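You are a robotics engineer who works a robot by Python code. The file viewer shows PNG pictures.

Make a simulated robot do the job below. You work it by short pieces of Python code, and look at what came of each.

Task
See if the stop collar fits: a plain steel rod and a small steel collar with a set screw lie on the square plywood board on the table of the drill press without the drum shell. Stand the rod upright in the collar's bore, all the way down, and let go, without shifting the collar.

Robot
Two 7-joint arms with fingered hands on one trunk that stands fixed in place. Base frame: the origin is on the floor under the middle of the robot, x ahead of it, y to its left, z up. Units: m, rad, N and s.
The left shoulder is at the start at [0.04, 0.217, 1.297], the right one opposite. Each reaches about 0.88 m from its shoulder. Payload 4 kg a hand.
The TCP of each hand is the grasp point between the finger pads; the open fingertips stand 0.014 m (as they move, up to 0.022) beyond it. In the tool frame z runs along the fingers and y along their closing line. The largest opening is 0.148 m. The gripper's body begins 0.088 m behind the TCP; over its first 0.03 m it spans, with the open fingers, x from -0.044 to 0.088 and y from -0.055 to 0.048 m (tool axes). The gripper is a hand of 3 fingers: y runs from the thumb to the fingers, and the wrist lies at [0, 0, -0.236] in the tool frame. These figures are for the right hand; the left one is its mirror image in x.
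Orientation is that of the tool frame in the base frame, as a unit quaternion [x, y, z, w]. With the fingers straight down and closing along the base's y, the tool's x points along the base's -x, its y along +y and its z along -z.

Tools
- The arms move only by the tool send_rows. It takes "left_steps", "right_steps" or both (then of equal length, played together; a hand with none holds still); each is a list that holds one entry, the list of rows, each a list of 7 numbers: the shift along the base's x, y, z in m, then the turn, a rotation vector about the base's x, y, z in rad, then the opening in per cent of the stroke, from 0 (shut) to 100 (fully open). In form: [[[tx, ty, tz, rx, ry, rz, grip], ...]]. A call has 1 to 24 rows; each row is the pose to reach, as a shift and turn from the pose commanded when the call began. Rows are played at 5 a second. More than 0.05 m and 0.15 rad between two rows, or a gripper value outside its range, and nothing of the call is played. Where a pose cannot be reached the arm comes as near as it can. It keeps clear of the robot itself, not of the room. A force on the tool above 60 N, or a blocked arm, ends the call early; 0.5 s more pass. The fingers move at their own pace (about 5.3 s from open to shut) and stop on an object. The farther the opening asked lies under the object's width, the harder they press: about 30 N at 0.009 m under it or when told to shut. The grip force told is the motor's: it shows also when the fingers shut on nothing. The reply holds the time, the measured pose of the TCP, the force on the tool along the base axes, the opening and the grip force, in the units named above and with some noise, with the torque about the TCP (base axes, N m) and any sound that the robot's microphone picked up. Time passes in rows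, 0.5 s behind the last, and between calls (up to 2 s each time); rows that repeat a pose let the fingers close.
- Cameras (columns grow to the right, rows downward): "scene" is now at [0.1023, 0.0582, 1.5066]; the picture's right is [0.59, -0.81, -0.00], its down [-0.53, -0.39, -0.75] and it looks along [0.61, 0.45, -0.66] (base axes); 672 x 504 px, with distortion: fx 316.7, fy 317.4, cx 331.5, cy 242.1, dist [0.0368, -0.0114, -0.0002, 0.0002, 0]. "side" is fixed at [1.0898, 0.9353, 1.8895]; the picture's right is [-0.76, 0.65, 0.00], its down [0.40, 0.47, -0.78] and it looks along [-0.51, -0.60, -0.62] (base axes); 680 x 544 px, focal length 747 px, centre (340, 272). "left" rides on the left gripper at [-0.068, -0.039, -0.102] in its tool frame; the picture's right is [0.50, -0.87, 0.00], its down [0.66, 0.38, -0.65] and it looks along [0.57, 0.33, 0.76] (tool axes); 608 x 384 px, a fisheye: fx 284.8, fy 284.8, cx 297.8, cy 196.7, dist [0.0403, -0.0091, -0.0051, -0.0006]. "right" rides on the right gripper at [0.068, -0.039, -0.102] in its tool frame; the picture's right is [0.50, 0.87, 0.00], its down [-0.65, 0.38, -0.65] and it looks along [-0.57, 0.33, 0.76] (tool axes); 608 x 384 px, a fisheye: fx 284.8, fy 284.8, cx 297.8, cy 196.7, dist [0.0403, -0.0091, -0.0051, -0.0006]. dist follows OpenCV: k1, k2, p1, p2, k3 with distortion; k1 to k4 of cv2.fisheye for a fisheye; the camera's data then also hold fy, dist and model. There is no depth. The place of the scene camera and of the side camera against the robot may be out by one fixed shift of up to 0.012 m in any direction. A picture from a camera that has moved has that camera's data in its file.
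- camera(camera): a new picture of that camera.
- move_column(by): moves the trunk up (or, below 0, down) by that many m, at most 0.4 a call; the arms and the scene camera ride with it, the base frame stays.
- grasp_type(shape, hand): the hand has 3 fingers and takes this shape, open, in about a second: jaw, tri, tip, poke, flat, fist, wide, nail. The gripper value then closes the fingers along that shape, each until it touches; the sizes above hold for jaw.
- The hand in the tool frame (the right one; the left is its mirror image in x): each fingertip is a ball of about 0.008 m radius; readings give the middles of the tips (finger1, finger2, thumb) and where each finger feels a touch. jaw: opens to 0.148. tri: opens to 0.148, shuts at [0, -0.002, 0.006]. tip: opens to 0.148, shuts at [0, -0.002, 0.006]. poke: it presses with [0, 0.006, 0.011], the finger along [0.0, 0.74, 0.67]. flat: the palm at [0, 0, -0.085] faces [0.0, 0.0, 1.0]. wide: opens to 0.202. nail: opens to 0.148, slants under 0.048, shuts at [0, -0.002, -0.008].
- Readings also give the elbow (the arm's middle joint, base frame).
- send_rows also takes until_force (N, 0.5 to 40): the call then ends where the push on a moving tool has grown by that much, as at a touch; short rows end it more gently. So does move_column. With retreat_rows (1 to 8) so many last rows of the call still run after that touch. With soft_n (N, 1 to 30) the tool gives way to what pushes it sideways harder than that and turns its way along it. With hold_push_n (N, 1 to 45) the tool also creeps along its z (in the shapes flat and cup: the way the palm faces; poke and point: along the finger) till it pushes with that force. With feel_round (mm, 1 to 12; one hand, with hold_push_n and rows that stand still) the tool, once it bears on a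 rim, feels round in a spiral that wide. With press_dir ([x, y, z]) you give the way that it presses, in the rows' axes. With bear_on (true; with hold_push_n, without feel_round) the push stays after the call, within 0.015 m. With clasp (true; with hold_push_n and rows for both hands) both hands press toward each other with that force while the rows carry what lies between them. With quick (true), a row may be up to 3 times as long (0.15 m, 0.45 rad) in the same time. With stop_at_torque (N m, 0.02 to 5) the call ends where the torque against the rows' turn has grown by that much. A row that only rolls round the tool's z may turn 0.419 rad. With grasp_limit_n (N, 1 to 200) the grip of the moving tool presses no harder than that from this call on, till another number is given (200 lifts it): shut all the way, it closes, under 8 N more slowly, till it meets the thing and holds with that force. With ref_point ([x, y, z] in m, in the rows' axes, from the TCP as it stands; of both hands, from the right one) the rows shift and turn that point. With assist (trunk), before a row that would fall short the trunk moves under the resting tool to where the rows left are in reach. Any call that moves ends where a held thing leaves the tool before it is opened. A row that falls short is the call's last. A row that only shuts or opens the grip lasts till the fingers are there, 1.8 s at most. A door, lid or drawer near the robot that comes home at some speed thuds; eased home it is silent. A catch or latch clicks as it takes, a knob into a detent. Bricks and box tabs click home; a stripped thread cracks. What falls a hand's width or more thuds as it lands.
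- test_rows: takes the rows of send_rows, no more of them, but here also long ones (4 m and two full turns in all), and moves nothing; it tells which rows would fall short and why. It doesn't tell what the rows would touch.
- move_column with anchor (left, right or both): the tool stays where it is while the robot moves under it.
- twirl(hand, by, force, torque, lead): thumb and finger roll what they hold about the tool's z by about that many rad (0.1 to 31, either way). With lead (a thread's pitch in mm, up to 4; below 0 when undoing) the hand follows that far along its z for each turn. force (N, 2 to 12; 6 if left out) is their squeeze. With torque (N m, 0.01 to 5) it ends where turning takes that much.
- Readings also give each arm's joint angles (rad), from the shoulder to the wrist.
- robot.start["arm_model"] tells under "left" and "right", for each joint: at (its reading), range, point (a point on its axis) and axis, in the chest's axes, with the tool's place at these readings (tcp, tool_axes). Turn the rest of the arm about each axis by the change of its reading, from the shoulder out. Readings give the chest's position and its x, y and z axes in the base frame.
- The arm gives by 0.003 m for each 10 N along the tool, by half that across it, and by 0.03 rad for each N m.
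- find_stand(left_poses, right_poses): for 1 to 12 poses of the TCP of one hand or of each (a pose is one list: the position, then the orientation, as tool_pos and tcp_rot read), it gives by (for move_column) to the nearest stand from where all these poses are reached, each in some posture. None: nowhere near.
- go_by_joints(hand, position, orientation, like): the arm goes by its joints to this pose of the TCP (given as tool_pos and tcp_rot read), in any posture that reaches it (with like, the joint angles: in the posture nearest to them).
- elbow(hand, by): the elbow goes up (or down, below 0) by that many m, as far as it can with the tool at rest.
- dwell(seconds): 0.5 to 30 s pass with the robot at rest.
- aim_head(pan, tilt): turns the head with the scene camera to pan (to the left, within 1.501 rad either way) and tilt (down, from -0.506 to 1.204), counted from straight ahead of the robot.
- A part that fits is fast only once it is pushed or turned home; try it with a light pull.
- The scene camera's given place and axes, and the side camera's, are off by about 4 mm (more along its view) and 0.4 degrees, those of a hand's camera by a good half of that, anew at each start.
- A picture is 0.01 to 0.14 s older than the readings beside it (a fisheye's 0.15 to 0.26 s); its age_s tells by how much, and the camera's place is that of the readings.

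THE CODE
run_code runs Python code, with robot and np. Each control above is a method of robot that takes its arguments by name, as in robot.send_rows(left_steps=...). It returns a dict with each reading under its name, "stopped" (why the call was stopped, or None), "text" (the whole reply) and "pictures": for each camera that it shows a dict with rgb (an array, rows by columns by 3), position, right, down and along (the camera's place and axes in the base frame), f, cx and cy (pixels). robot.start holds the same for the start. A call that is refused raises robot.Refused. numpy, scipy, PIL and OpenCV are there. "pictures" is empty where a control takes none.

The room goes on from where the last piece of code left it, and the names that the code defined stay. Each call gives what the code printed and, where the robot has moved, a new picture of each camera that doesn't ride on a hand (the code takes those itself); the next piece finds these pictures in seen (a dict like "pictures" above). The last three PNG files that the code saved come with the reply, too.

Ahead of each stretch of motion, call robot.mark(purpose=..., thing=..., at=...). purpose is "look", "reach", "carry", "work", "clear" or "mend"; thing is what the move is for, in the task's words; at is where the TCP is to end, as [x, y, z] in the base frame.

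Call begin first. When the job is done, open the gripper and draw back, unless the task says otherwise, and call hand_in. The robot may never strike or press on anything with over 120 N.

Request:
begin()

```text
The code runs in /workdir/runs/start0.
time_s: 0.0
left_tool_pos: [0.4678, 0.4136, 1.3005]
left_tcp_rot: [0.0, 1.0, -0.001, -0.001]
left_contact_force: [0.9, -0.3, -0.2]
left_moment: [-0.01, 0.02, 0.03]
left_finger_gap: 0.148
left_gripper_force: 0.0
left_shape: jaw
left_fingertips: [[-0.0706, 0.0416, 0.0064], [0.0712, 0.0412, 0.0057], [-0.0005, -0.082, 0.0061]]
left_joint angles: [-0.445, 2.419, 0.403, 1.447, -1.367, 1.798, -1.918]
left_elbow: [0.1853, 0.4462, 1.5388]
right_tool_pos: [0.4532, -0.0183, 1.3717]
right_tcp_rot: [0.001, 1.0, 0.0, -0.001]
right_contact_force: [0.1, -0.7, 0.6]
right_moment: [0.02, -0.02, -0.03]
right_finger_gap: 0.1477
right_gripper_force: 0.1
right_shape: jaw
right_fingertips: [[0.0704, 0.0409, 0.0062], [-0.071, 0.0418, 0.0059], [-0.0006, -0.0814, 0.0058]]
right_joint angles: [2.248, 0.194, -1.607, 1.314, -1.778, 2.288, 1.925]
right_elbow: [0.3295, -0.2566, 1.5212]
trunk travel left (down, up): [-0.466, 0.039]
chest position: [0.0057, 0.0019, 1.2963]
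chest axes: [[1.0, 0.0, -0.0042], [0.0, 1.0, -0.0015], [0.0042, 0.0015, 1.0]]
head pan, tilt: [0.635, 0.714]
at 0 s; pictures: scene, side
```

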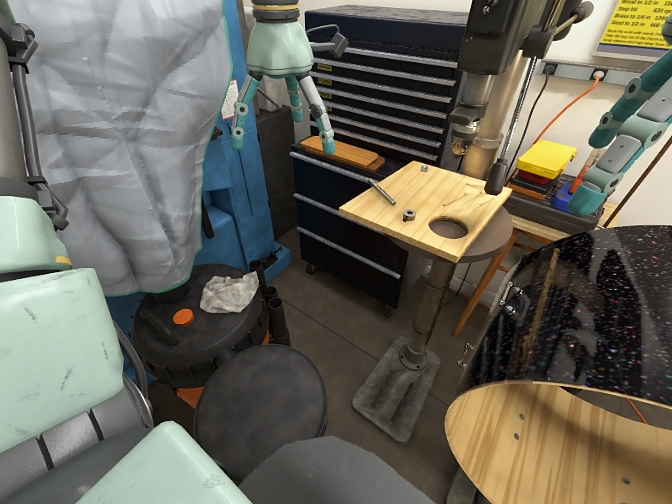

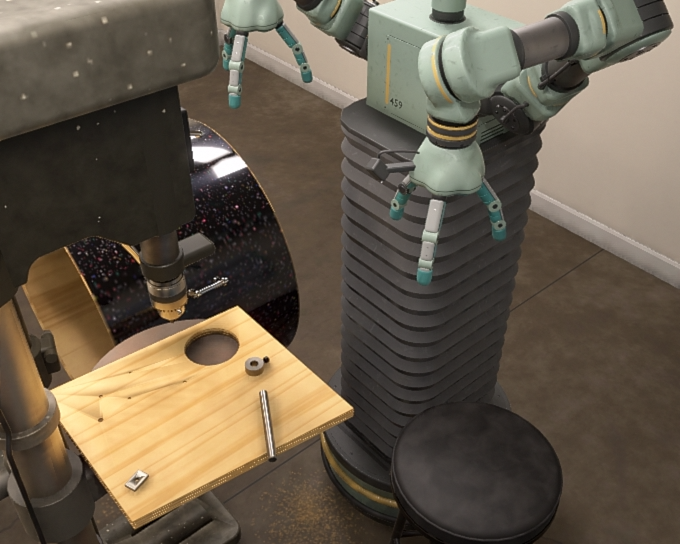

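```python
from PIL import Image
import cv2
S=robot.start
print(S.keys())
for k,p in S['pictures'].items():
    print(k,{a:b for a,b in p.items() if a!='rgb'})
print(S['arm_model'])
def crop(p,box,s,name):
    im=Image.fromarray(np.asarray(p['rgb']).astype(np.uint8)).crop(box)
    im=im.resize((im.width*s,im.height*s),Image.BICUBIC); im.save(name)
crop(S['pictures']['scene'],(330,130,530,280),5,'a.png')
crop(S['pictures']['side'],(200,330,360,480),6,'b.png')
```

```text
dict_keys(['stopped', 'text', 'time_s', 'left_tool_pos', 'left_tcp_rot', 'left_contact_force', 'left_moment', 'left_finger_gap', 'left_gripper_force', 'left_shape', 'left_fingertips', 'left_joint angles', 'left_elbow', 'right_tool_pos', 'right_tcp_rot', 'right_contact_force', 'right_moment', 'right_finger_gap', 'right_gripper_force', 'right_shape', 'right_fingertips', 'right_joint angles', 'right_elbow', 'trunk travel left (down, up)', 'chest position', 'chest axes', 'head pan, tilt', 'pictures', 'arm_model'])
scene {'position': array([0.1023, 0.0582, 1.5066]), 'right': array([ 0.5933, -0.805 , -0.0013]), 'down': array([-0.53  , -0.3894, -0.7533]), 'along': array([ 0.6059,  0.4476, -0.6577]), 'f': 316.7, 'cx': 331.5, 'cy': 242.1, 'fy': 317.4, 'dist': array([ 0.0368, -0.0114, -0.0002,  0.0002,  0.    ]), 'model': 'radial', 'age_s': 0.094}
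right {'position': array([ 0.3847, -0.0583,  1.4732]), 'right': array([-5.001e-01,  8.659e-01,  1.000e-04]), 'down': array([0.6564, 0.3791, 0.6523]), 'along': array([ 0.5649,  0.3262, -0.758 ]), 'f': 284.8, 'cx': 297.8, 'cy': 196.7, 'fy': 284.8, 'dist': array([ 0.0403, -0.0091, -0.0051, -0.0006]), 'model': 'fisheye', 'age_s': 0.234}
left {'position': array([0.5374, 0.3748, 1.4003]), 'right': array([-0.4991, -0.8665,  0.002 ]), 'down': array([-0.6551,  0.3789,  0.6538]), 'along': array([-0.5672,  0.325 , -0.7567]), 'f': 284.8, 'cx': 297.8, 'cy': 196.7, 'fy': 284.8, 'dist': array([ 0.0403, -0.0091, -0.0051, -0.0006]), 'model': 'fisheye', 'age_s': 0.203}
side {'position': array([1.0898, 0.9353, 1.8895]), 'right': array([-0.7619,  0.6477,  0.    ]), 'down': array([ 0.4036,  0.4748, -0.7821]), 'along': array([-0.5065, -0.5959, -0.6232]), 'f': 747.3, 'cx': 340.0, 'cy': 272.0, 'age_s': 0.086}
{'left': {'at': [-0.44558, 2.4192, 0.40335, 1.4474, -1.36677, 1.79856, -1.91881], 'range': [[-1.15192, 2.96706], [-0.40143, 2.56563], [-2.56563, 2.56563], [0.03491, 2.51327], [-2.86234, 2.86234], [-2.86234, 2.86234], [-3.00197, 3.00197]], 'point': [[0.0346, 0.1445, 0.0012], [0.0346, 0.2146, 0.0013], [0.0697, 0.287, 0.0757], [0.18, 0.4469, 0.2446], [0.2727, 0.449, 0.2589], [0.4568, 0.4092, 0.2449], [0.4573, 0.4093, 0.1899]], 'axis': [[0.0, -1.0, -0.0015], [0.9041, 0.0006, -0.4273], [-0.3205, -0.6602, -0.6792], [0.095, 0.6911, -0.7165], [-0.9747, 0.2107, 0.074], [-0.2995, 0.8129, 0.4995], [-0.0074, -0.0018, 1.0]], 'slides': [False, False, False, False, False, False, False], 'tcp': [0.4586, 0.4096, 0.0092], 'tool_axes': [[-1.0, -0.0004, -0.0074], [-0.0004, 1.0, 0.0018], [0.0074, 0.0018, -1.0]]}, 'right': {'at': [2.24711, 0.19373, -1.60762, 1.31388, -1.77762, 2.28882, 1.9251], 'range': [[-1.15192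, 2.96706], [-0.40143, 2.56563], [-2.56563, 2.56563], [0.03491, 2.51327], [-2.86234, 2.86234], [-2.86234, 2.86234], [-3.00197, 3.00197]], 'point': [[0.0346, -0.1483, 0.0008], [0.0346, -0.2185, 0.0006], [0.1182, -0.2397, 0.0683], [0.3184, -0.2597, 0.2289], [0.3713, -0.1928, 0.2681], [0.4394, -0.023, 0.3149], [0.4398, -0.0229, 0.2599]], 'axis': [[0.0, -1.0, -0.0015], [0.6292, 0.0012, -0.7772], [0.7627, -0.1934, 0.6172], [-0.6233, 0.0349, 0.7812], [0.3607, 0.8992, 0.2476], [-0.2967, 0.8131, -0.5008], [0.0074, 0.002, -1.0]], 'slides': [False, False, False, False, False, False, False], 'tcp': [0.4412, -0.0225, 0.0792], 'tool_axes': [[-1.0, 0.0, -0.0074], [0.0, 1.0, 0.002], [0.0074, 0.002, -1.0]]}}
at 0 s; pictures: a.png, b.png
```

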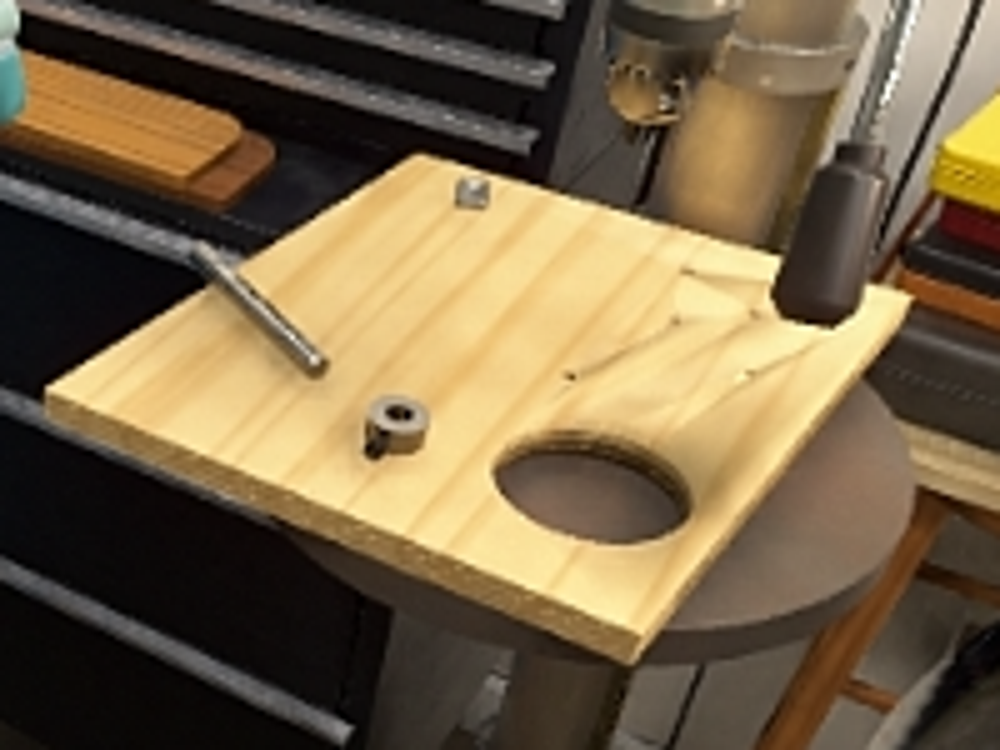

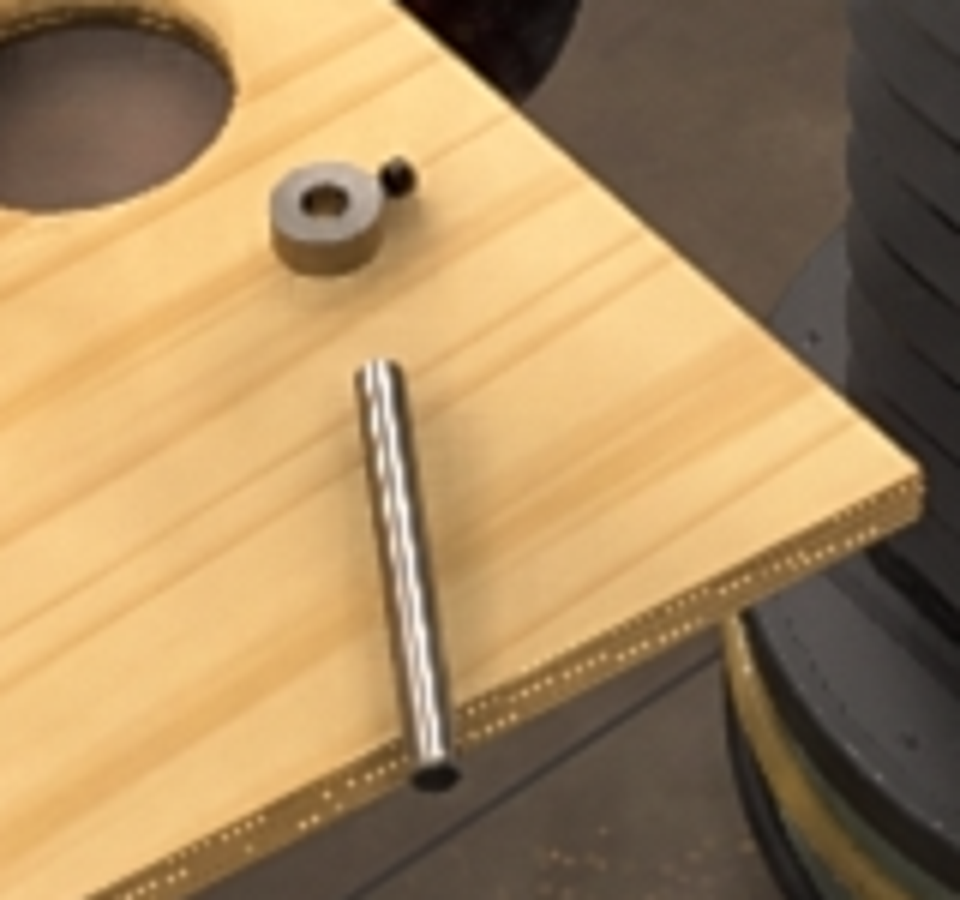

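```python
from scipy.spatial.transform import Rotation as R
np.set_printoptions(precision=4,suppress=True,linewidth=160)
def KD(p):
    return np.array([[p['f'],0,p['cx']],[0,p.get('fy',p['f']),p['cy']],[0,0,1.]])
def ray(p,uv):
    uv=np.array(uv,float).reshape(-1,1,2)
    K=KD(p)
    if p.get('model')=='fisheye': n=cv2.fisheye.undistortPoints(uv,K,np.array(p['dist'],float))
    elif 'dist' in p: n=cv2.undistortPoints(uv,K,np.array(p['dist'],float))
    else: n=(uv-[p['cx'],p['cy']])/p['f']
    n=n.reshape(-1,2)
    d=n[:,:1]*p['right']+n[:,1:]*p['down']+p['along']
    d/=np.linalg.norm(d,axis=1,keepdims=True)
    return d.squeeze()
def proj(p,X):
    X=np.array(X,float).reshape(-1,3)-p['position']
    c=np.stack([X@p['right'],X@p['down'],X@p['along']],1)
    K=KD(p)
    if p.get('model')=='fisheye':
        r=np.hypot(c[:,0],c[:,1]); th=np.arctan2(r,c[:,2]); k=p['dist']
        td=th*(1+k[0]*th**2+k[1]*th**4+k[2]*th**6+k[3]*th**8)
        uv=np.stack([K[0,0]*td*c[:,0]/r+K[0,2],K[1,1]*td*c[:,1]/r+K[1,2]],1)
    else:
        uv,_=cv2.projectPoints(c.reshape(-1,1,3),np.zeros(3),np.zeros(3),K,np.array(p.get('dist',np.zeros(5)),float))
    return uv.reshape(-1,2).squeeze()
def tri(obs):
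    A=np.zeros((3,3));b=np.zeros(3);L=[]
    for p,uv in obs:
        d=ray(p,uv);M=np.eye(3)-np.outer(d,d);A+=M;b+=M@p['position'];L.append((M,p['position']))
    X=np.linalg.solve(A,b)
    return X,[round(float(np.linalg.norm(M@(X-o))),4) for M,o in L]
def onz(p,uv,z):
    d=ray(p,uv);return p['position']+d*((z-p['position'][2])/d[...,2])[...,None]
sc=S['pictures']['scene'];sd=S['pictures']['side']
A=lambda x,y:(330+x/5-.5,130+y/5-.5)
B=lambda x,y:(200+x/6-.5,330+y/6-.5)
for n,a,b in [('collar top',A(399,412),B(325,201)),('rod in end',A(318,367),B(378,372)),('rod out',A(198,252),B(436,774)),('corner near-left',A(46,389),B(921,469)),('corner near right',A(640,634),(239,306)),('corner far left',A(415,153),(133,521)),('screw',A(374,450),B(398,178)),('nut',A(472,190),(137,480))]:
    print(n,*tri([(sc,a),(sd,b)]))
crop(S['pictures']['left'],(0,0,608,384),2,'a.png')
crop(S['pictures']['right'],(0,0,608,384),2,'b.png')
crop(sc,(336,0,672,300),3,'c.png')
```

```text
collar top [0.677  0.2591 1.0902] [0.0054, 0.0054]
rod in end [0.6966 0.3089 1.0837] [0.0058, 0.0058]
rod out [0.7553 0.4113 1.0824] [0.0052, 0.0052]
corner near-left [0.6128 0.4088 1.076 ] [0.0041, 0.0041]
corner near right [0.6139 0.1246 1.0773] [0.0044, 0.0044]
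corner far left [0.939  0.3736 1.0758] [0.0061, 0.0061]
screw [0.6544 0.2585 1.0829] [0.0057, 0.0057]
nut [0.9075 0.3256 1.0803] [0.0054, 0.0054]
at 0 s; pictures: a.png, b.png, c.png
```

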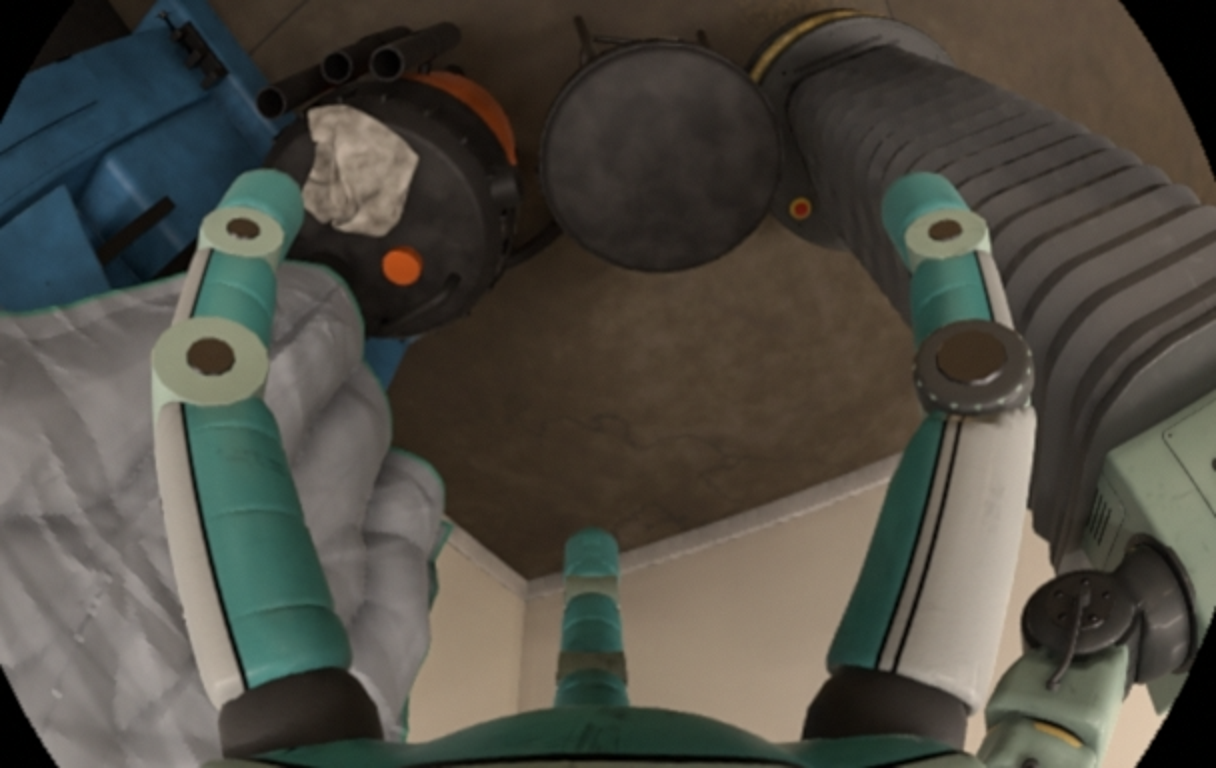

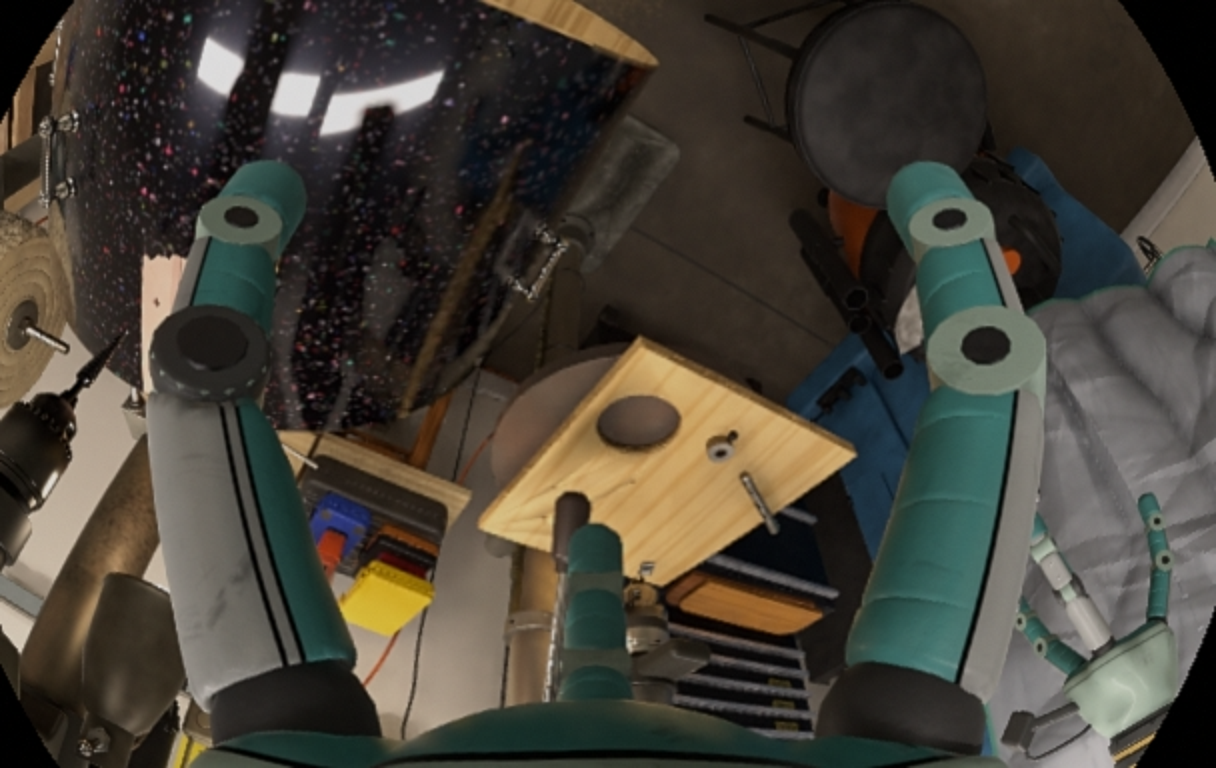

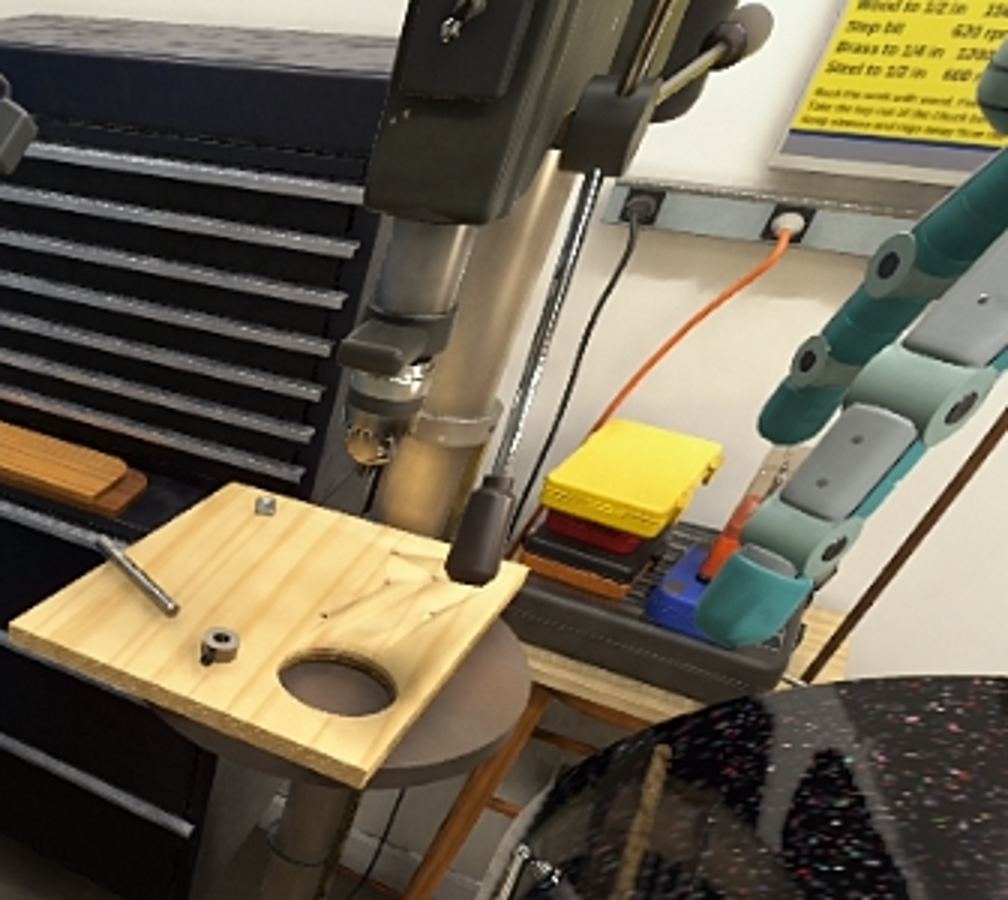

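```python
def avg(cam,n=6):
    ps=[robot.camera(camera=cam) for _ in range(n)]
    P=[r['pictures'][cam] for r in ps]
    p=dict(P[-1]); p['rgb']=np.mean([np.asarray(q['rgb'],float) for q in P],0)
    for k in ['position','right','down','along']: p[k]=np.mean([q[k] for q in P],0)
    p['reads']=[{k:v for k,v in r.items() if k!='pictures'} for r in ps]
    p['possd']=np.std([q['position'] for q in P],0)
    return p
sc0=avg('scene');sd0=avg('side');rt0=avg('right')
print(sc0['reads'][-1]['text'], sc0['possd'], rt0['possd'])
from PIL import ImageDraw
def view(p,box,s,name=None,pts=(),lines=(),gain=1):
    im=Image.fromarray(np.clip(np.asarray(p['rgb'],float)*gain,0,255).astype(np.uint8)).crop(box)
    im=im.resize((im.width*s,im.height*s),Image.BICUBIC); d=ImageDraw.Draw(im)
    f=lambda uv:((uv[0]+.5-box[0])*s,(uv[1]+.5-box[1])*s)
    for X in pts:
        x,y=f(proj(p,X)); d.ellipse([x-2,y-2,x+2,y+2],fill='red')
    for L in lines:
        d.line([f(u) for u in proj(p,L)],fill='red',width=1)
    if name: im.save(name)
    return im
def pose(r,h='left'): return np.array(r[h+'_tool_pos']),R.from_quat(r[h+'_tcp_rot'])
def tips(r,h='left'):
    t,Q=pose(r,h); return t+Q.apply(r[h+'_fingertips'])
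def circ(c,n,r,N=40):
    n=np.array(n,float);n/=np.linalg.norm(n);a=np.cross(n,[1,0.1,0.2]);a/=np.linalg.norm(a);b=np.cross(n,a)
    t=np.linspace(0,2*np.pi,N+1)[:,None];return np.array(c)+r*(np.cos(t)*a+np.sin(t)*b)
T=np.vstack([tips(S,'left'),tips(S,'right')])
view(sc0,(200,60,672,240),3,'a.png',lines=[circ(t,t-sc0['position'],.008) for t in T])
view(sd0,(200,20,530,300),4,'b.png',lines=[circ(t,t-sd0['position'],.008) for t in T])
view(rt0,(90,60,608,340),3,'c.png',lines=[circ(t,t-rt0['position'],.008) for t in T])
```

```text
taken [0. 0. 0.] [0. 0. 0.]
at 0 s; pictures: a.png, b.png, c.png
```

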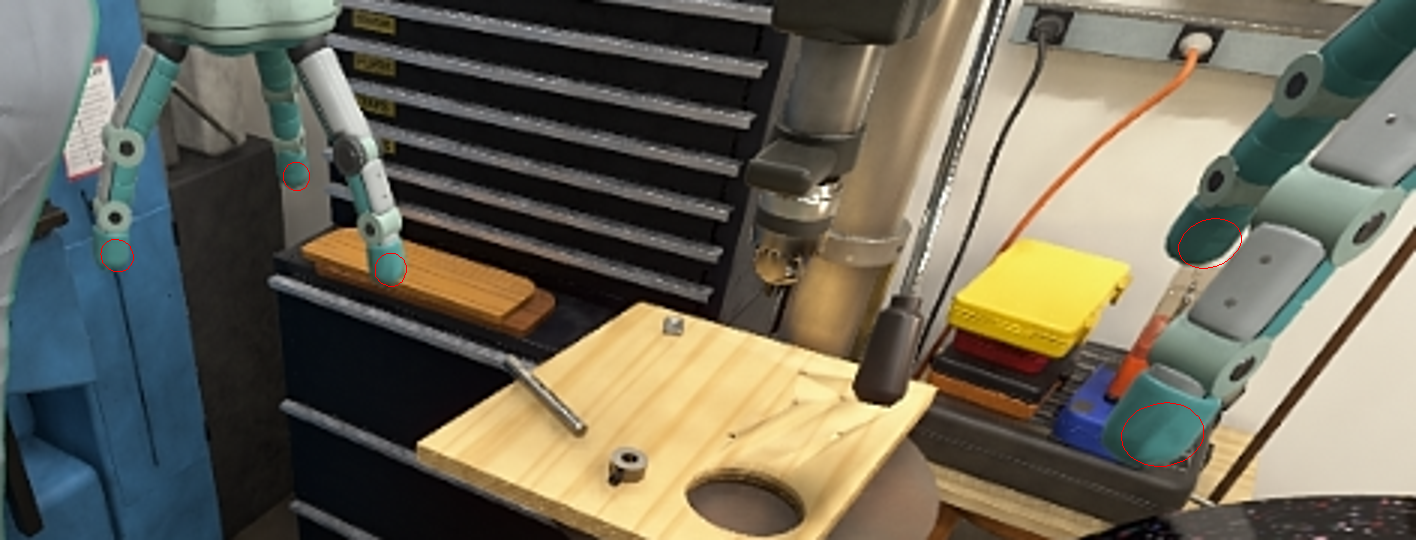

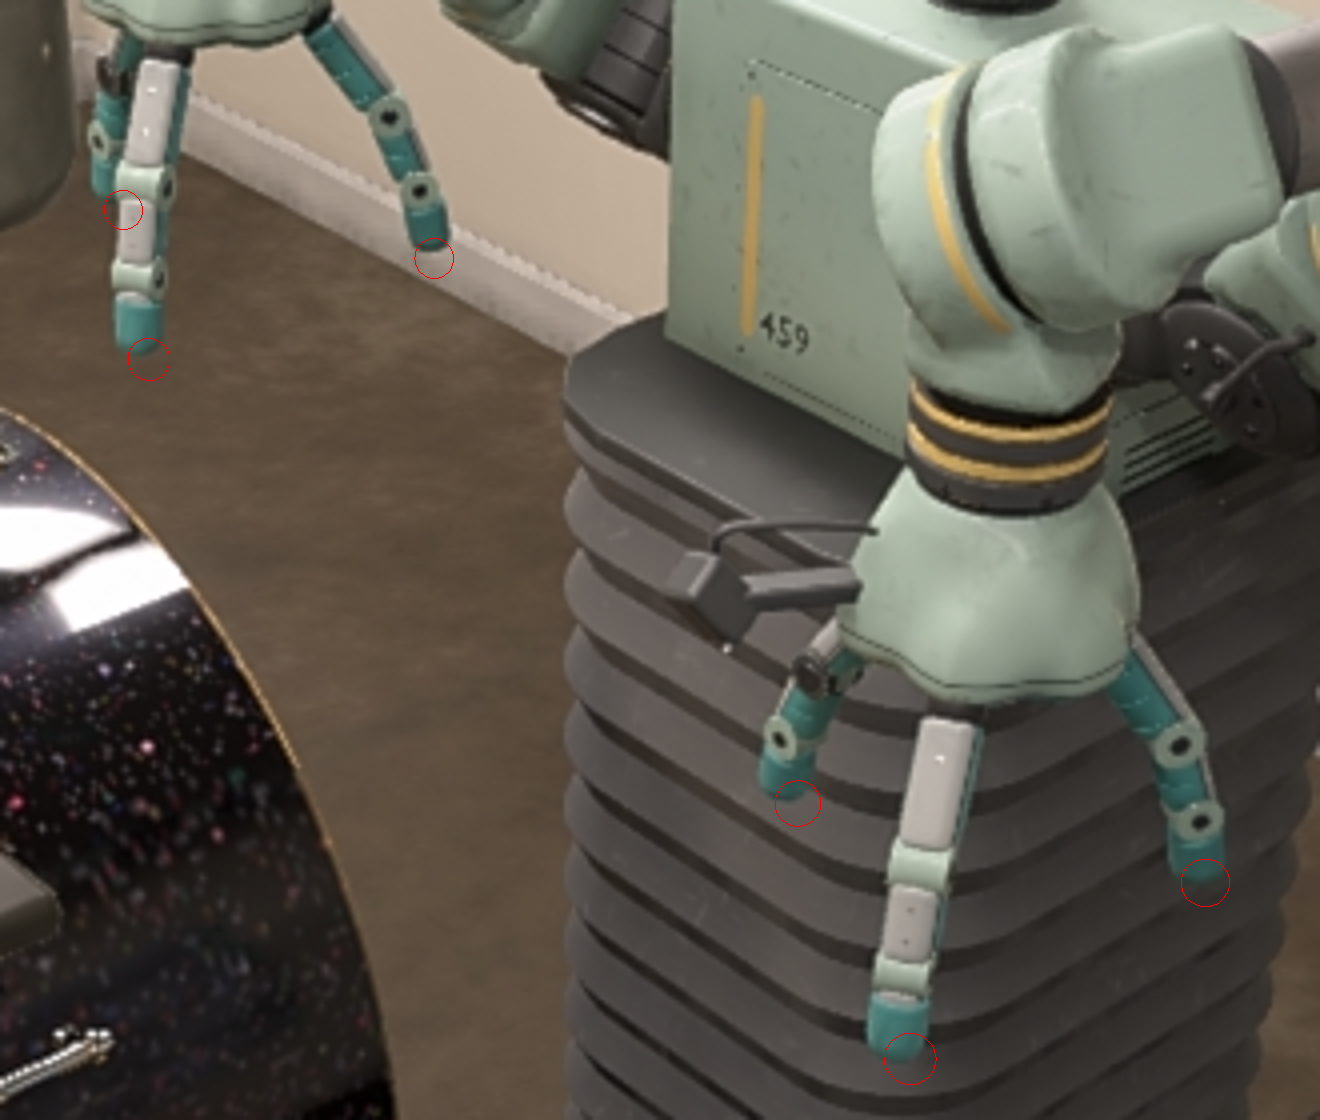

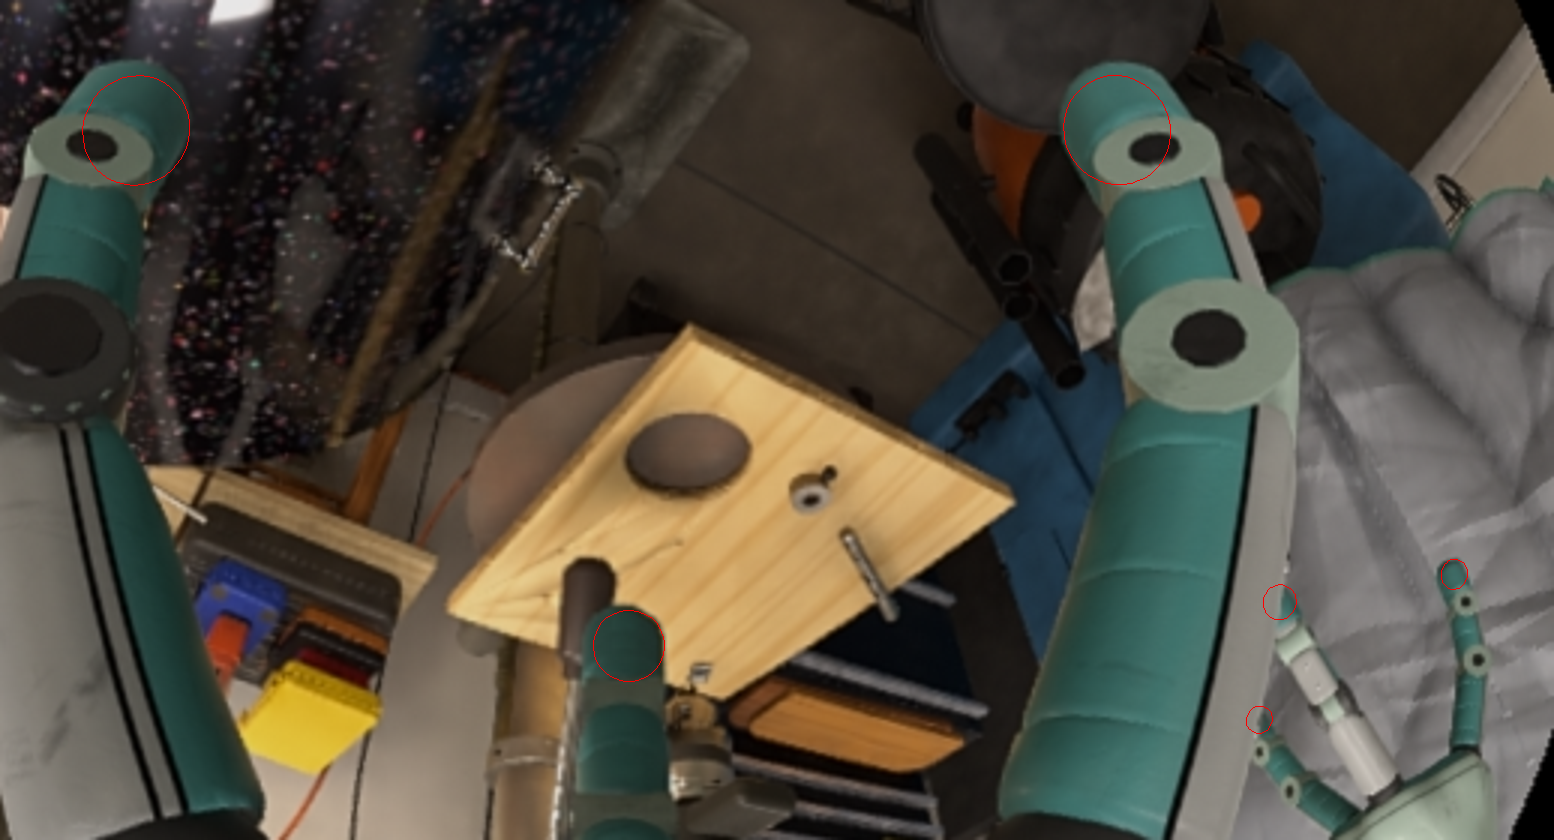

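```python
from scipy.optimize import least_squares
def adj(p,x):
    q=dict(p); Q=R.from_rotvec(x[3:]); q['position']=p['position']+x[:3]
    for k in ['right','down','along']: q[k]=Q.apply(p[k])
    return q
A2=lambda x,y:(200+x/3-.5,60+y/3-.5)
B2=lambda x,y:(200+x/4-.5,20+y/4-.5)
C2=lambda x,y:(90+x/3-.5,60+y/3-.5)
known=[(0,T[0],A2(294,173)),(0,T[1],A2(114,253)),(0,T[2],A2(388,268)),(0,T[3],A2(1157,432)),(0,T[4],A2(1203,240)),
(1,T[0],B2(898,1036)),(1,T[1],B2(1197,858)),(1,T[2],B2(787,777)),(1,T[3],B2(428,230)),(1,T[4],B2(138,332)),(2,T[1],C2(1452,575))]
for c,X,uv in known: print(c,proj([sc0,sd0,rt0][c],X)-uv)
free={'collar':[(0,A(399,412)),(1,B(325,201)),(2,C2(811,499))],
'rin':[(0,A(318,367)),(1,B(378,372)),(2,C2(846,534))],
'rout':[(0,A(198,252)),(1,B(436,774)),(2,C2(892,614))],
'cnl':[(0,A(46,389)),(1,B(921,469)),(2,C2(1015,503))],
'cnr':[(0,A(640,634)),(1,(239,306)),(2,C2(694,336))],
'cfl':[(0,A(415,153)),(1,(133,521))],
'cfr':[(0,A(914,296)),(2,C2(447,611))],
'screw':[(0,A(374,450)),(1,B(398,178)),(2,C2(829,472))],
'nut':[(0,A(472,190)),(1,(137,480)),(2,C2(701,672))]}
cams=[sc0,sd0,rt0]; names=list(free)
X0=np.array([tri([(cams[c],uv) for c,uv in free[n]])[0] for n in names])
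def res(v):
    cs=[adj(cams[i],v[6*i:6*i+6]) for i in range(3)]; X=v[18:].reshape(-1,3); r=[]
    for i,(a,b) in enumerate([(.007,.007),(.007,.007),(.0015,.004)]): r+=list(v[6*i:6*i+3]/a)+list(v[6*i+3:6*i+6]/b)
    for c,P,uv in known: r+=list((proj(cs[c],P)-uv)/.8)
    for n,P in zip(names,X):
        for c,uv in free[n]: r+=list((proj(cs[c],P)-uv)/.5)
    return np.array(r)
o=least_squares(res,np.r_[np.zeros(18),X0.ravel()]); print(o.cost,o.x[:18].reshape(3,6))
cadj=o.x[:18].reshape(3,6); W=dict(zip(names,o.x[18:].reshape(-1,3)))
for n in W: print(n,W[n])
sc1,sd1,rt1=[adj(cams[i],cadj[i]) for i in range(3)]
C3=lambda x,y:(336+x/3-.5,y/3-.5)
print('chuck tip',tri([(sc1,C3(368,462)),(sd1,(173,316))]))
print('handle end',tri([(sc1,C3(470,575)),(rt1,C2(589,570))]))
view(sd0,(0,0,340,360),3,'a.png')
view(sc0,(420,0,620,200),5,'b.png',gain=1.6)
```

```text
0 [0.8526 1.2187]
0 [1.0828 0.9132]
0 [0.9238 0.6186]
0 [1.6248 0.9329]
0 [2.1648 1.2071]
1 [3.0927 5.7317]
1 [2.0711 6.2266]
1 [2.7338 6.6449]
1 [1.5872 7.0744]
1 [2.7331 6.9365]
2 [ 0.8118 -0.2239]
7.650405664892475 [[-0.0015  0.0013  0.0008 -0.0035  0.0019 -0.0068]
 [-0.0042  0.0027 -0.0037  0.0054 -0.003   0.0022]
 [-0.0001  0.0014 -0.0001  0.0014  0.0007  0.0036]]
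collar [0.6791 0.2607 1.0828]
rin [0.6992 0.3109 1.0771]
rout [0.7578 0.4137 1.0763]
cnl [0.6157 0.4125 1.0699]
cnr [0.6154 0.1252 1.0684]
cfl [0.9411 0.3741 1.0687]
cfr [0.9359 0.0997 1.0727]
screw [0.657  0.2603 1.0758]
nut [0.9092 0.3262 1.0726]
chuck tip (array([0.7715, 0.2147, 1.1999]), [0.0008, 0.0008])
handle end (array([0.7302, 0.1209, 1.1627]), [0.0001, 0.0001])
at 0 s; pictures: a.png, b.png
```

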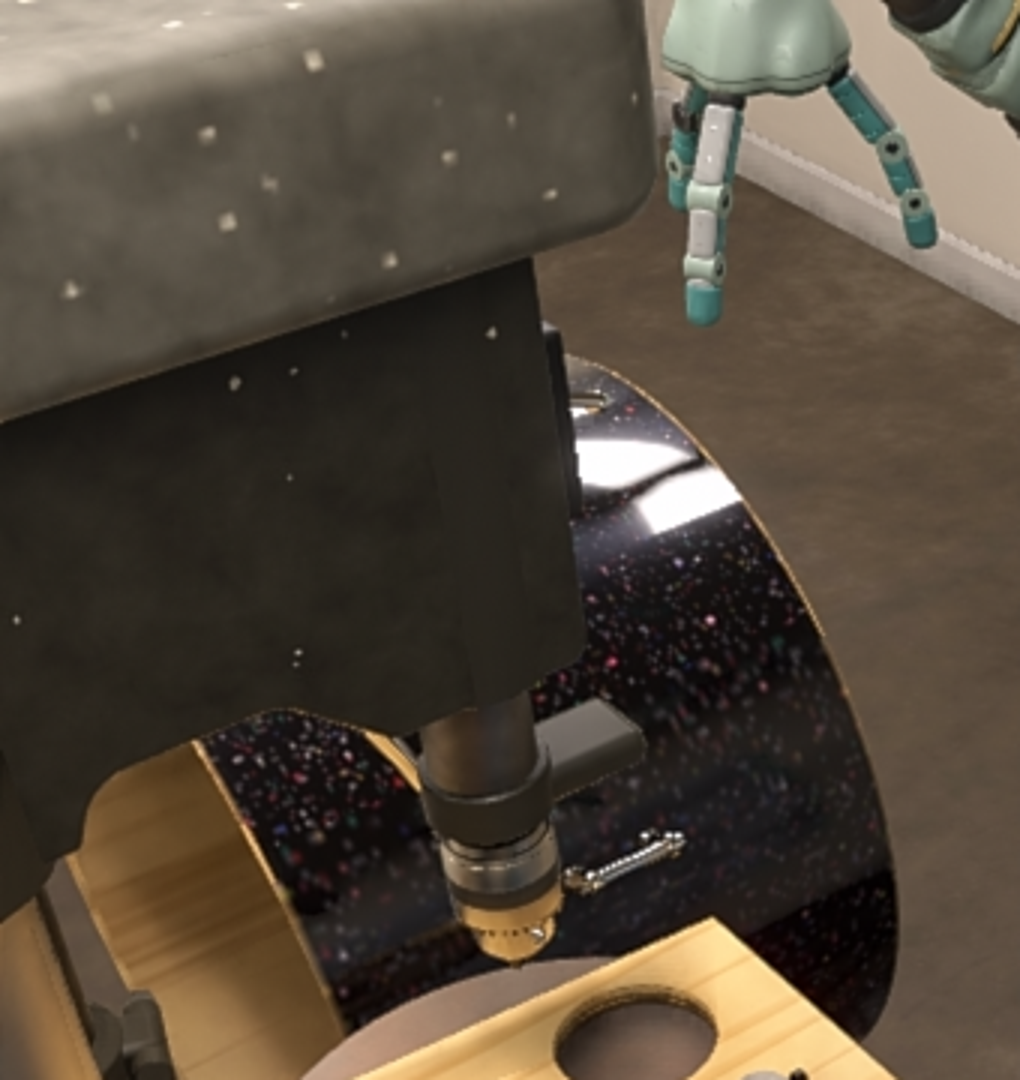

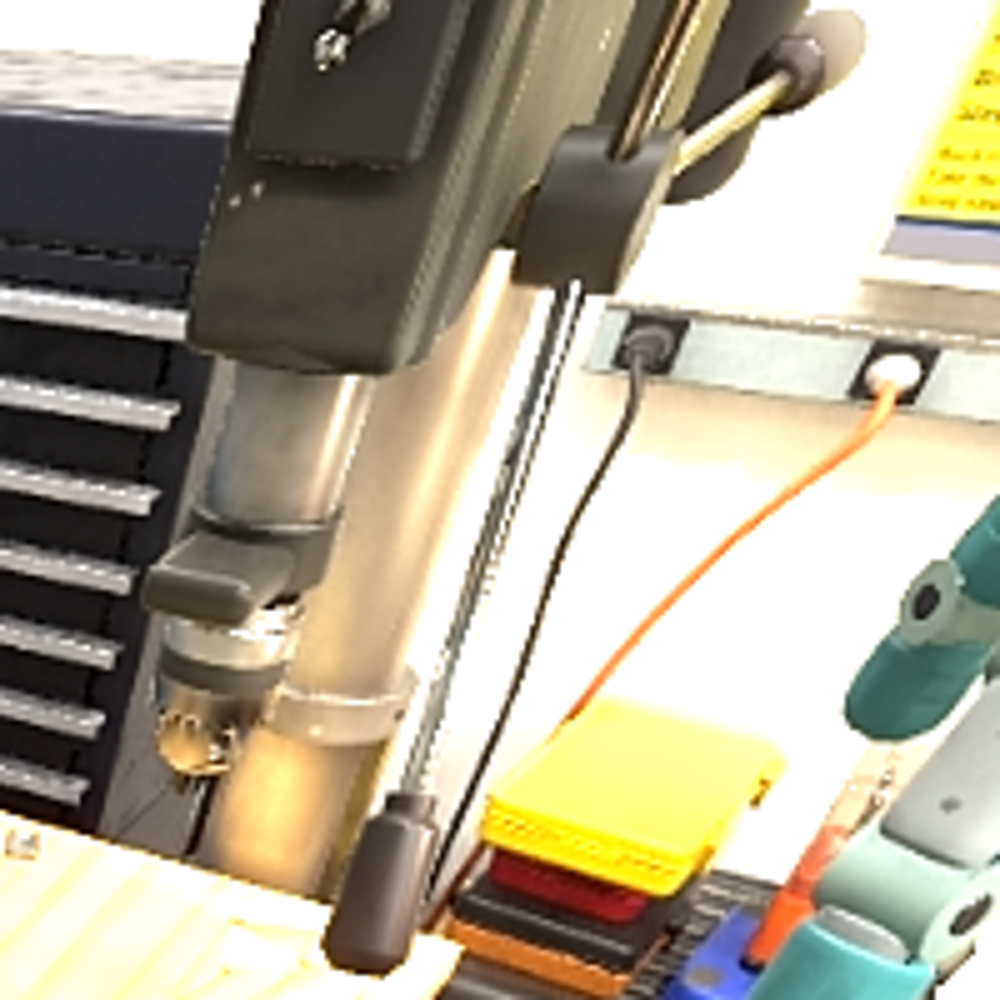

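```python
Ds=lambda x,y:(x/3-.5,y/3-.5); Dc=lambda x,y:(420+x/5-.5,y/5-.5)
for n,a,b in [('lug left top',Dc(150,570),Ds(643,730)),('lug right top',Dc(250,585),Ds(600,700)),('head front left bottom',Dc(192,345),Ds(583,657))]:
    print(n,tri([(sc1,a),(sd1,b)]))
print('head front right',onz(sc1,Dc(395,372),1.345))
for y in (.28,.30):
    d=ray(sd1,Ds(640,215));print('belt cover',sd1['position']+d*(y-sd1['position'][1])/d[1])
am=S['arm_model']['left']
CH=np.array(S['chest position']);CA=np.array(S['chest axes']).T
def fk(q,dz=0):
    Rm=np.eye(3);t=np.zeros(3);P=[]
    for i in range(7):
        p=np.array(am['point'][i]);a=np.array(am['axis'][i]);a=a/np.linalg.norm(a)
        P.append(Rm@p+t)
        Ri=cv2.Rodrigues(a*(q[i]-am['at'][i]))[0]
        t=Rm@(p-Ri@p)+t;Rm=Rm@Ri
    P.append(Rm@np.array(am['tcp'])+t)
    return np.array(P)@CA.T+CH+[0,0,dz],CA@Rm@np.array(am['tool_axes']).T
P,Q=fk(S['left_joint angles']);print(P,Q)
for e in [0.035,0.1,0.2,0.3,0.4,0.5,0.6]:
    q=list(S['left_joint angles']);q[3]=e;P,_=fk(q);print(e,np.linalg.norm(P[5]-P[1]))
u=W['rout']-W['rin'];u[2]=0;L=np.linalg.norm(u);u/=L;n=np.array([u[1],-u[0],0]);print(L,u,n)
sh=np.array([0.04,0.217,0])
def gpose(s,sign,lean):
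    g=W['rin']+u*s;g[2]=1.07+.014
    d=g-sh;d[2]=0;d/=np.linalg.norm(d)
    Q0=R.from_matrix(np.array([sign*u,sign*n,[0,0,-1]]).T)
    return g,R.from_rotvec(np.cross([0,0,-1],d)*np.radians(lean))*Q0
for s in (0.025,0.06):
  for sign in (1,-1):
    for lean in (0,6,9,12,15,18,22):
        g,Q=gpose(s,sign,lean)
        r=robot.find_stand(left_poses=[list(g)+list(Q.as_quat())])
        print(s,sign,lean,r.get('by'),r['text'][:150])
```

```text
lug left top (array([0.7031, 0.232 , 1.2998]), [0.0009, 0.0009])
lug right top (array([0.7055, 0.1983, 1.2997]), [0.0007, 0.0007])
head front left bottom (array([0.7357, 0.2475, 1.3628]), [0.0009, 0.0009])
head front right [0.8196 0.1948 1.345 ]
belt cover [0.7045 0.28   1.5547]
belt cover [0.7161 0.3    1.5647]
[[0.0403 0.1464 1.2971]
 [0.0403 0.2165 1.2971]
 [0.0757 0.289  1.3713]
 [0.1866 0.4492 1.5395]
 [0.2793 0.4514 1.5535]
 [0.4634 0.4117 1.5389]
 [0.4637 0.4117 1.4839]
 [0.4645 0.4118 1.3032]] [[-1.     -0.0015  0.0043]
 [-0.0015  1.      0.0006]
 [-0.0043  0.0006 -1.    ]]
0.035 0.6439258776160672
0.1 0.6451873764514664
0.2 0.6458216102312904
0.3 0.6448710108069249
0.4 0.6423380825086523
0.5 0.6382295056147577
0.6 0.6325561292959665
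0.11839314456532944 [0.4954 0.8686 0.    ] [ 0.8686 -0.4954  0.    ]
0.025 1 0 None by: None
0.025 1 6 None by: None
0.025 1 9 None by: None
0.025 1 12 None by: None
0.025 1 15 None by: None
0.025 1 18 0.0 by: 0.0
0.025 1 22 0.0 by: 0.0
0.025 -1 0 None by: None
0.025 -1 6 None by: None
0.025 -1 9 None by: None
0.025 -1 12 None by: None
0.025 -1 15 None by: None
0.025 -1 18 0.0 by: 0.0
0.025 -1 22 0.0 by: 0.0
0.06 1 0 None by: None
0.06 1 6 None by: None
0.06 1 9 None by: None
0.06 1 12 None by: None
0.06 1 15 None by: None
0.06 1 18 None by: None
0.06 1 22 None by: None
0.06 -1 0 None by: None
0.06 -1 6 None by: None
0.06 -1 9 None by: None
0.06 -1 12 None by: None
0.06 -1 15 None by: None
0.06 -1 18 None by: None
0.06 -1 22 None by: None
at 0 s; pictures: scene, side
```

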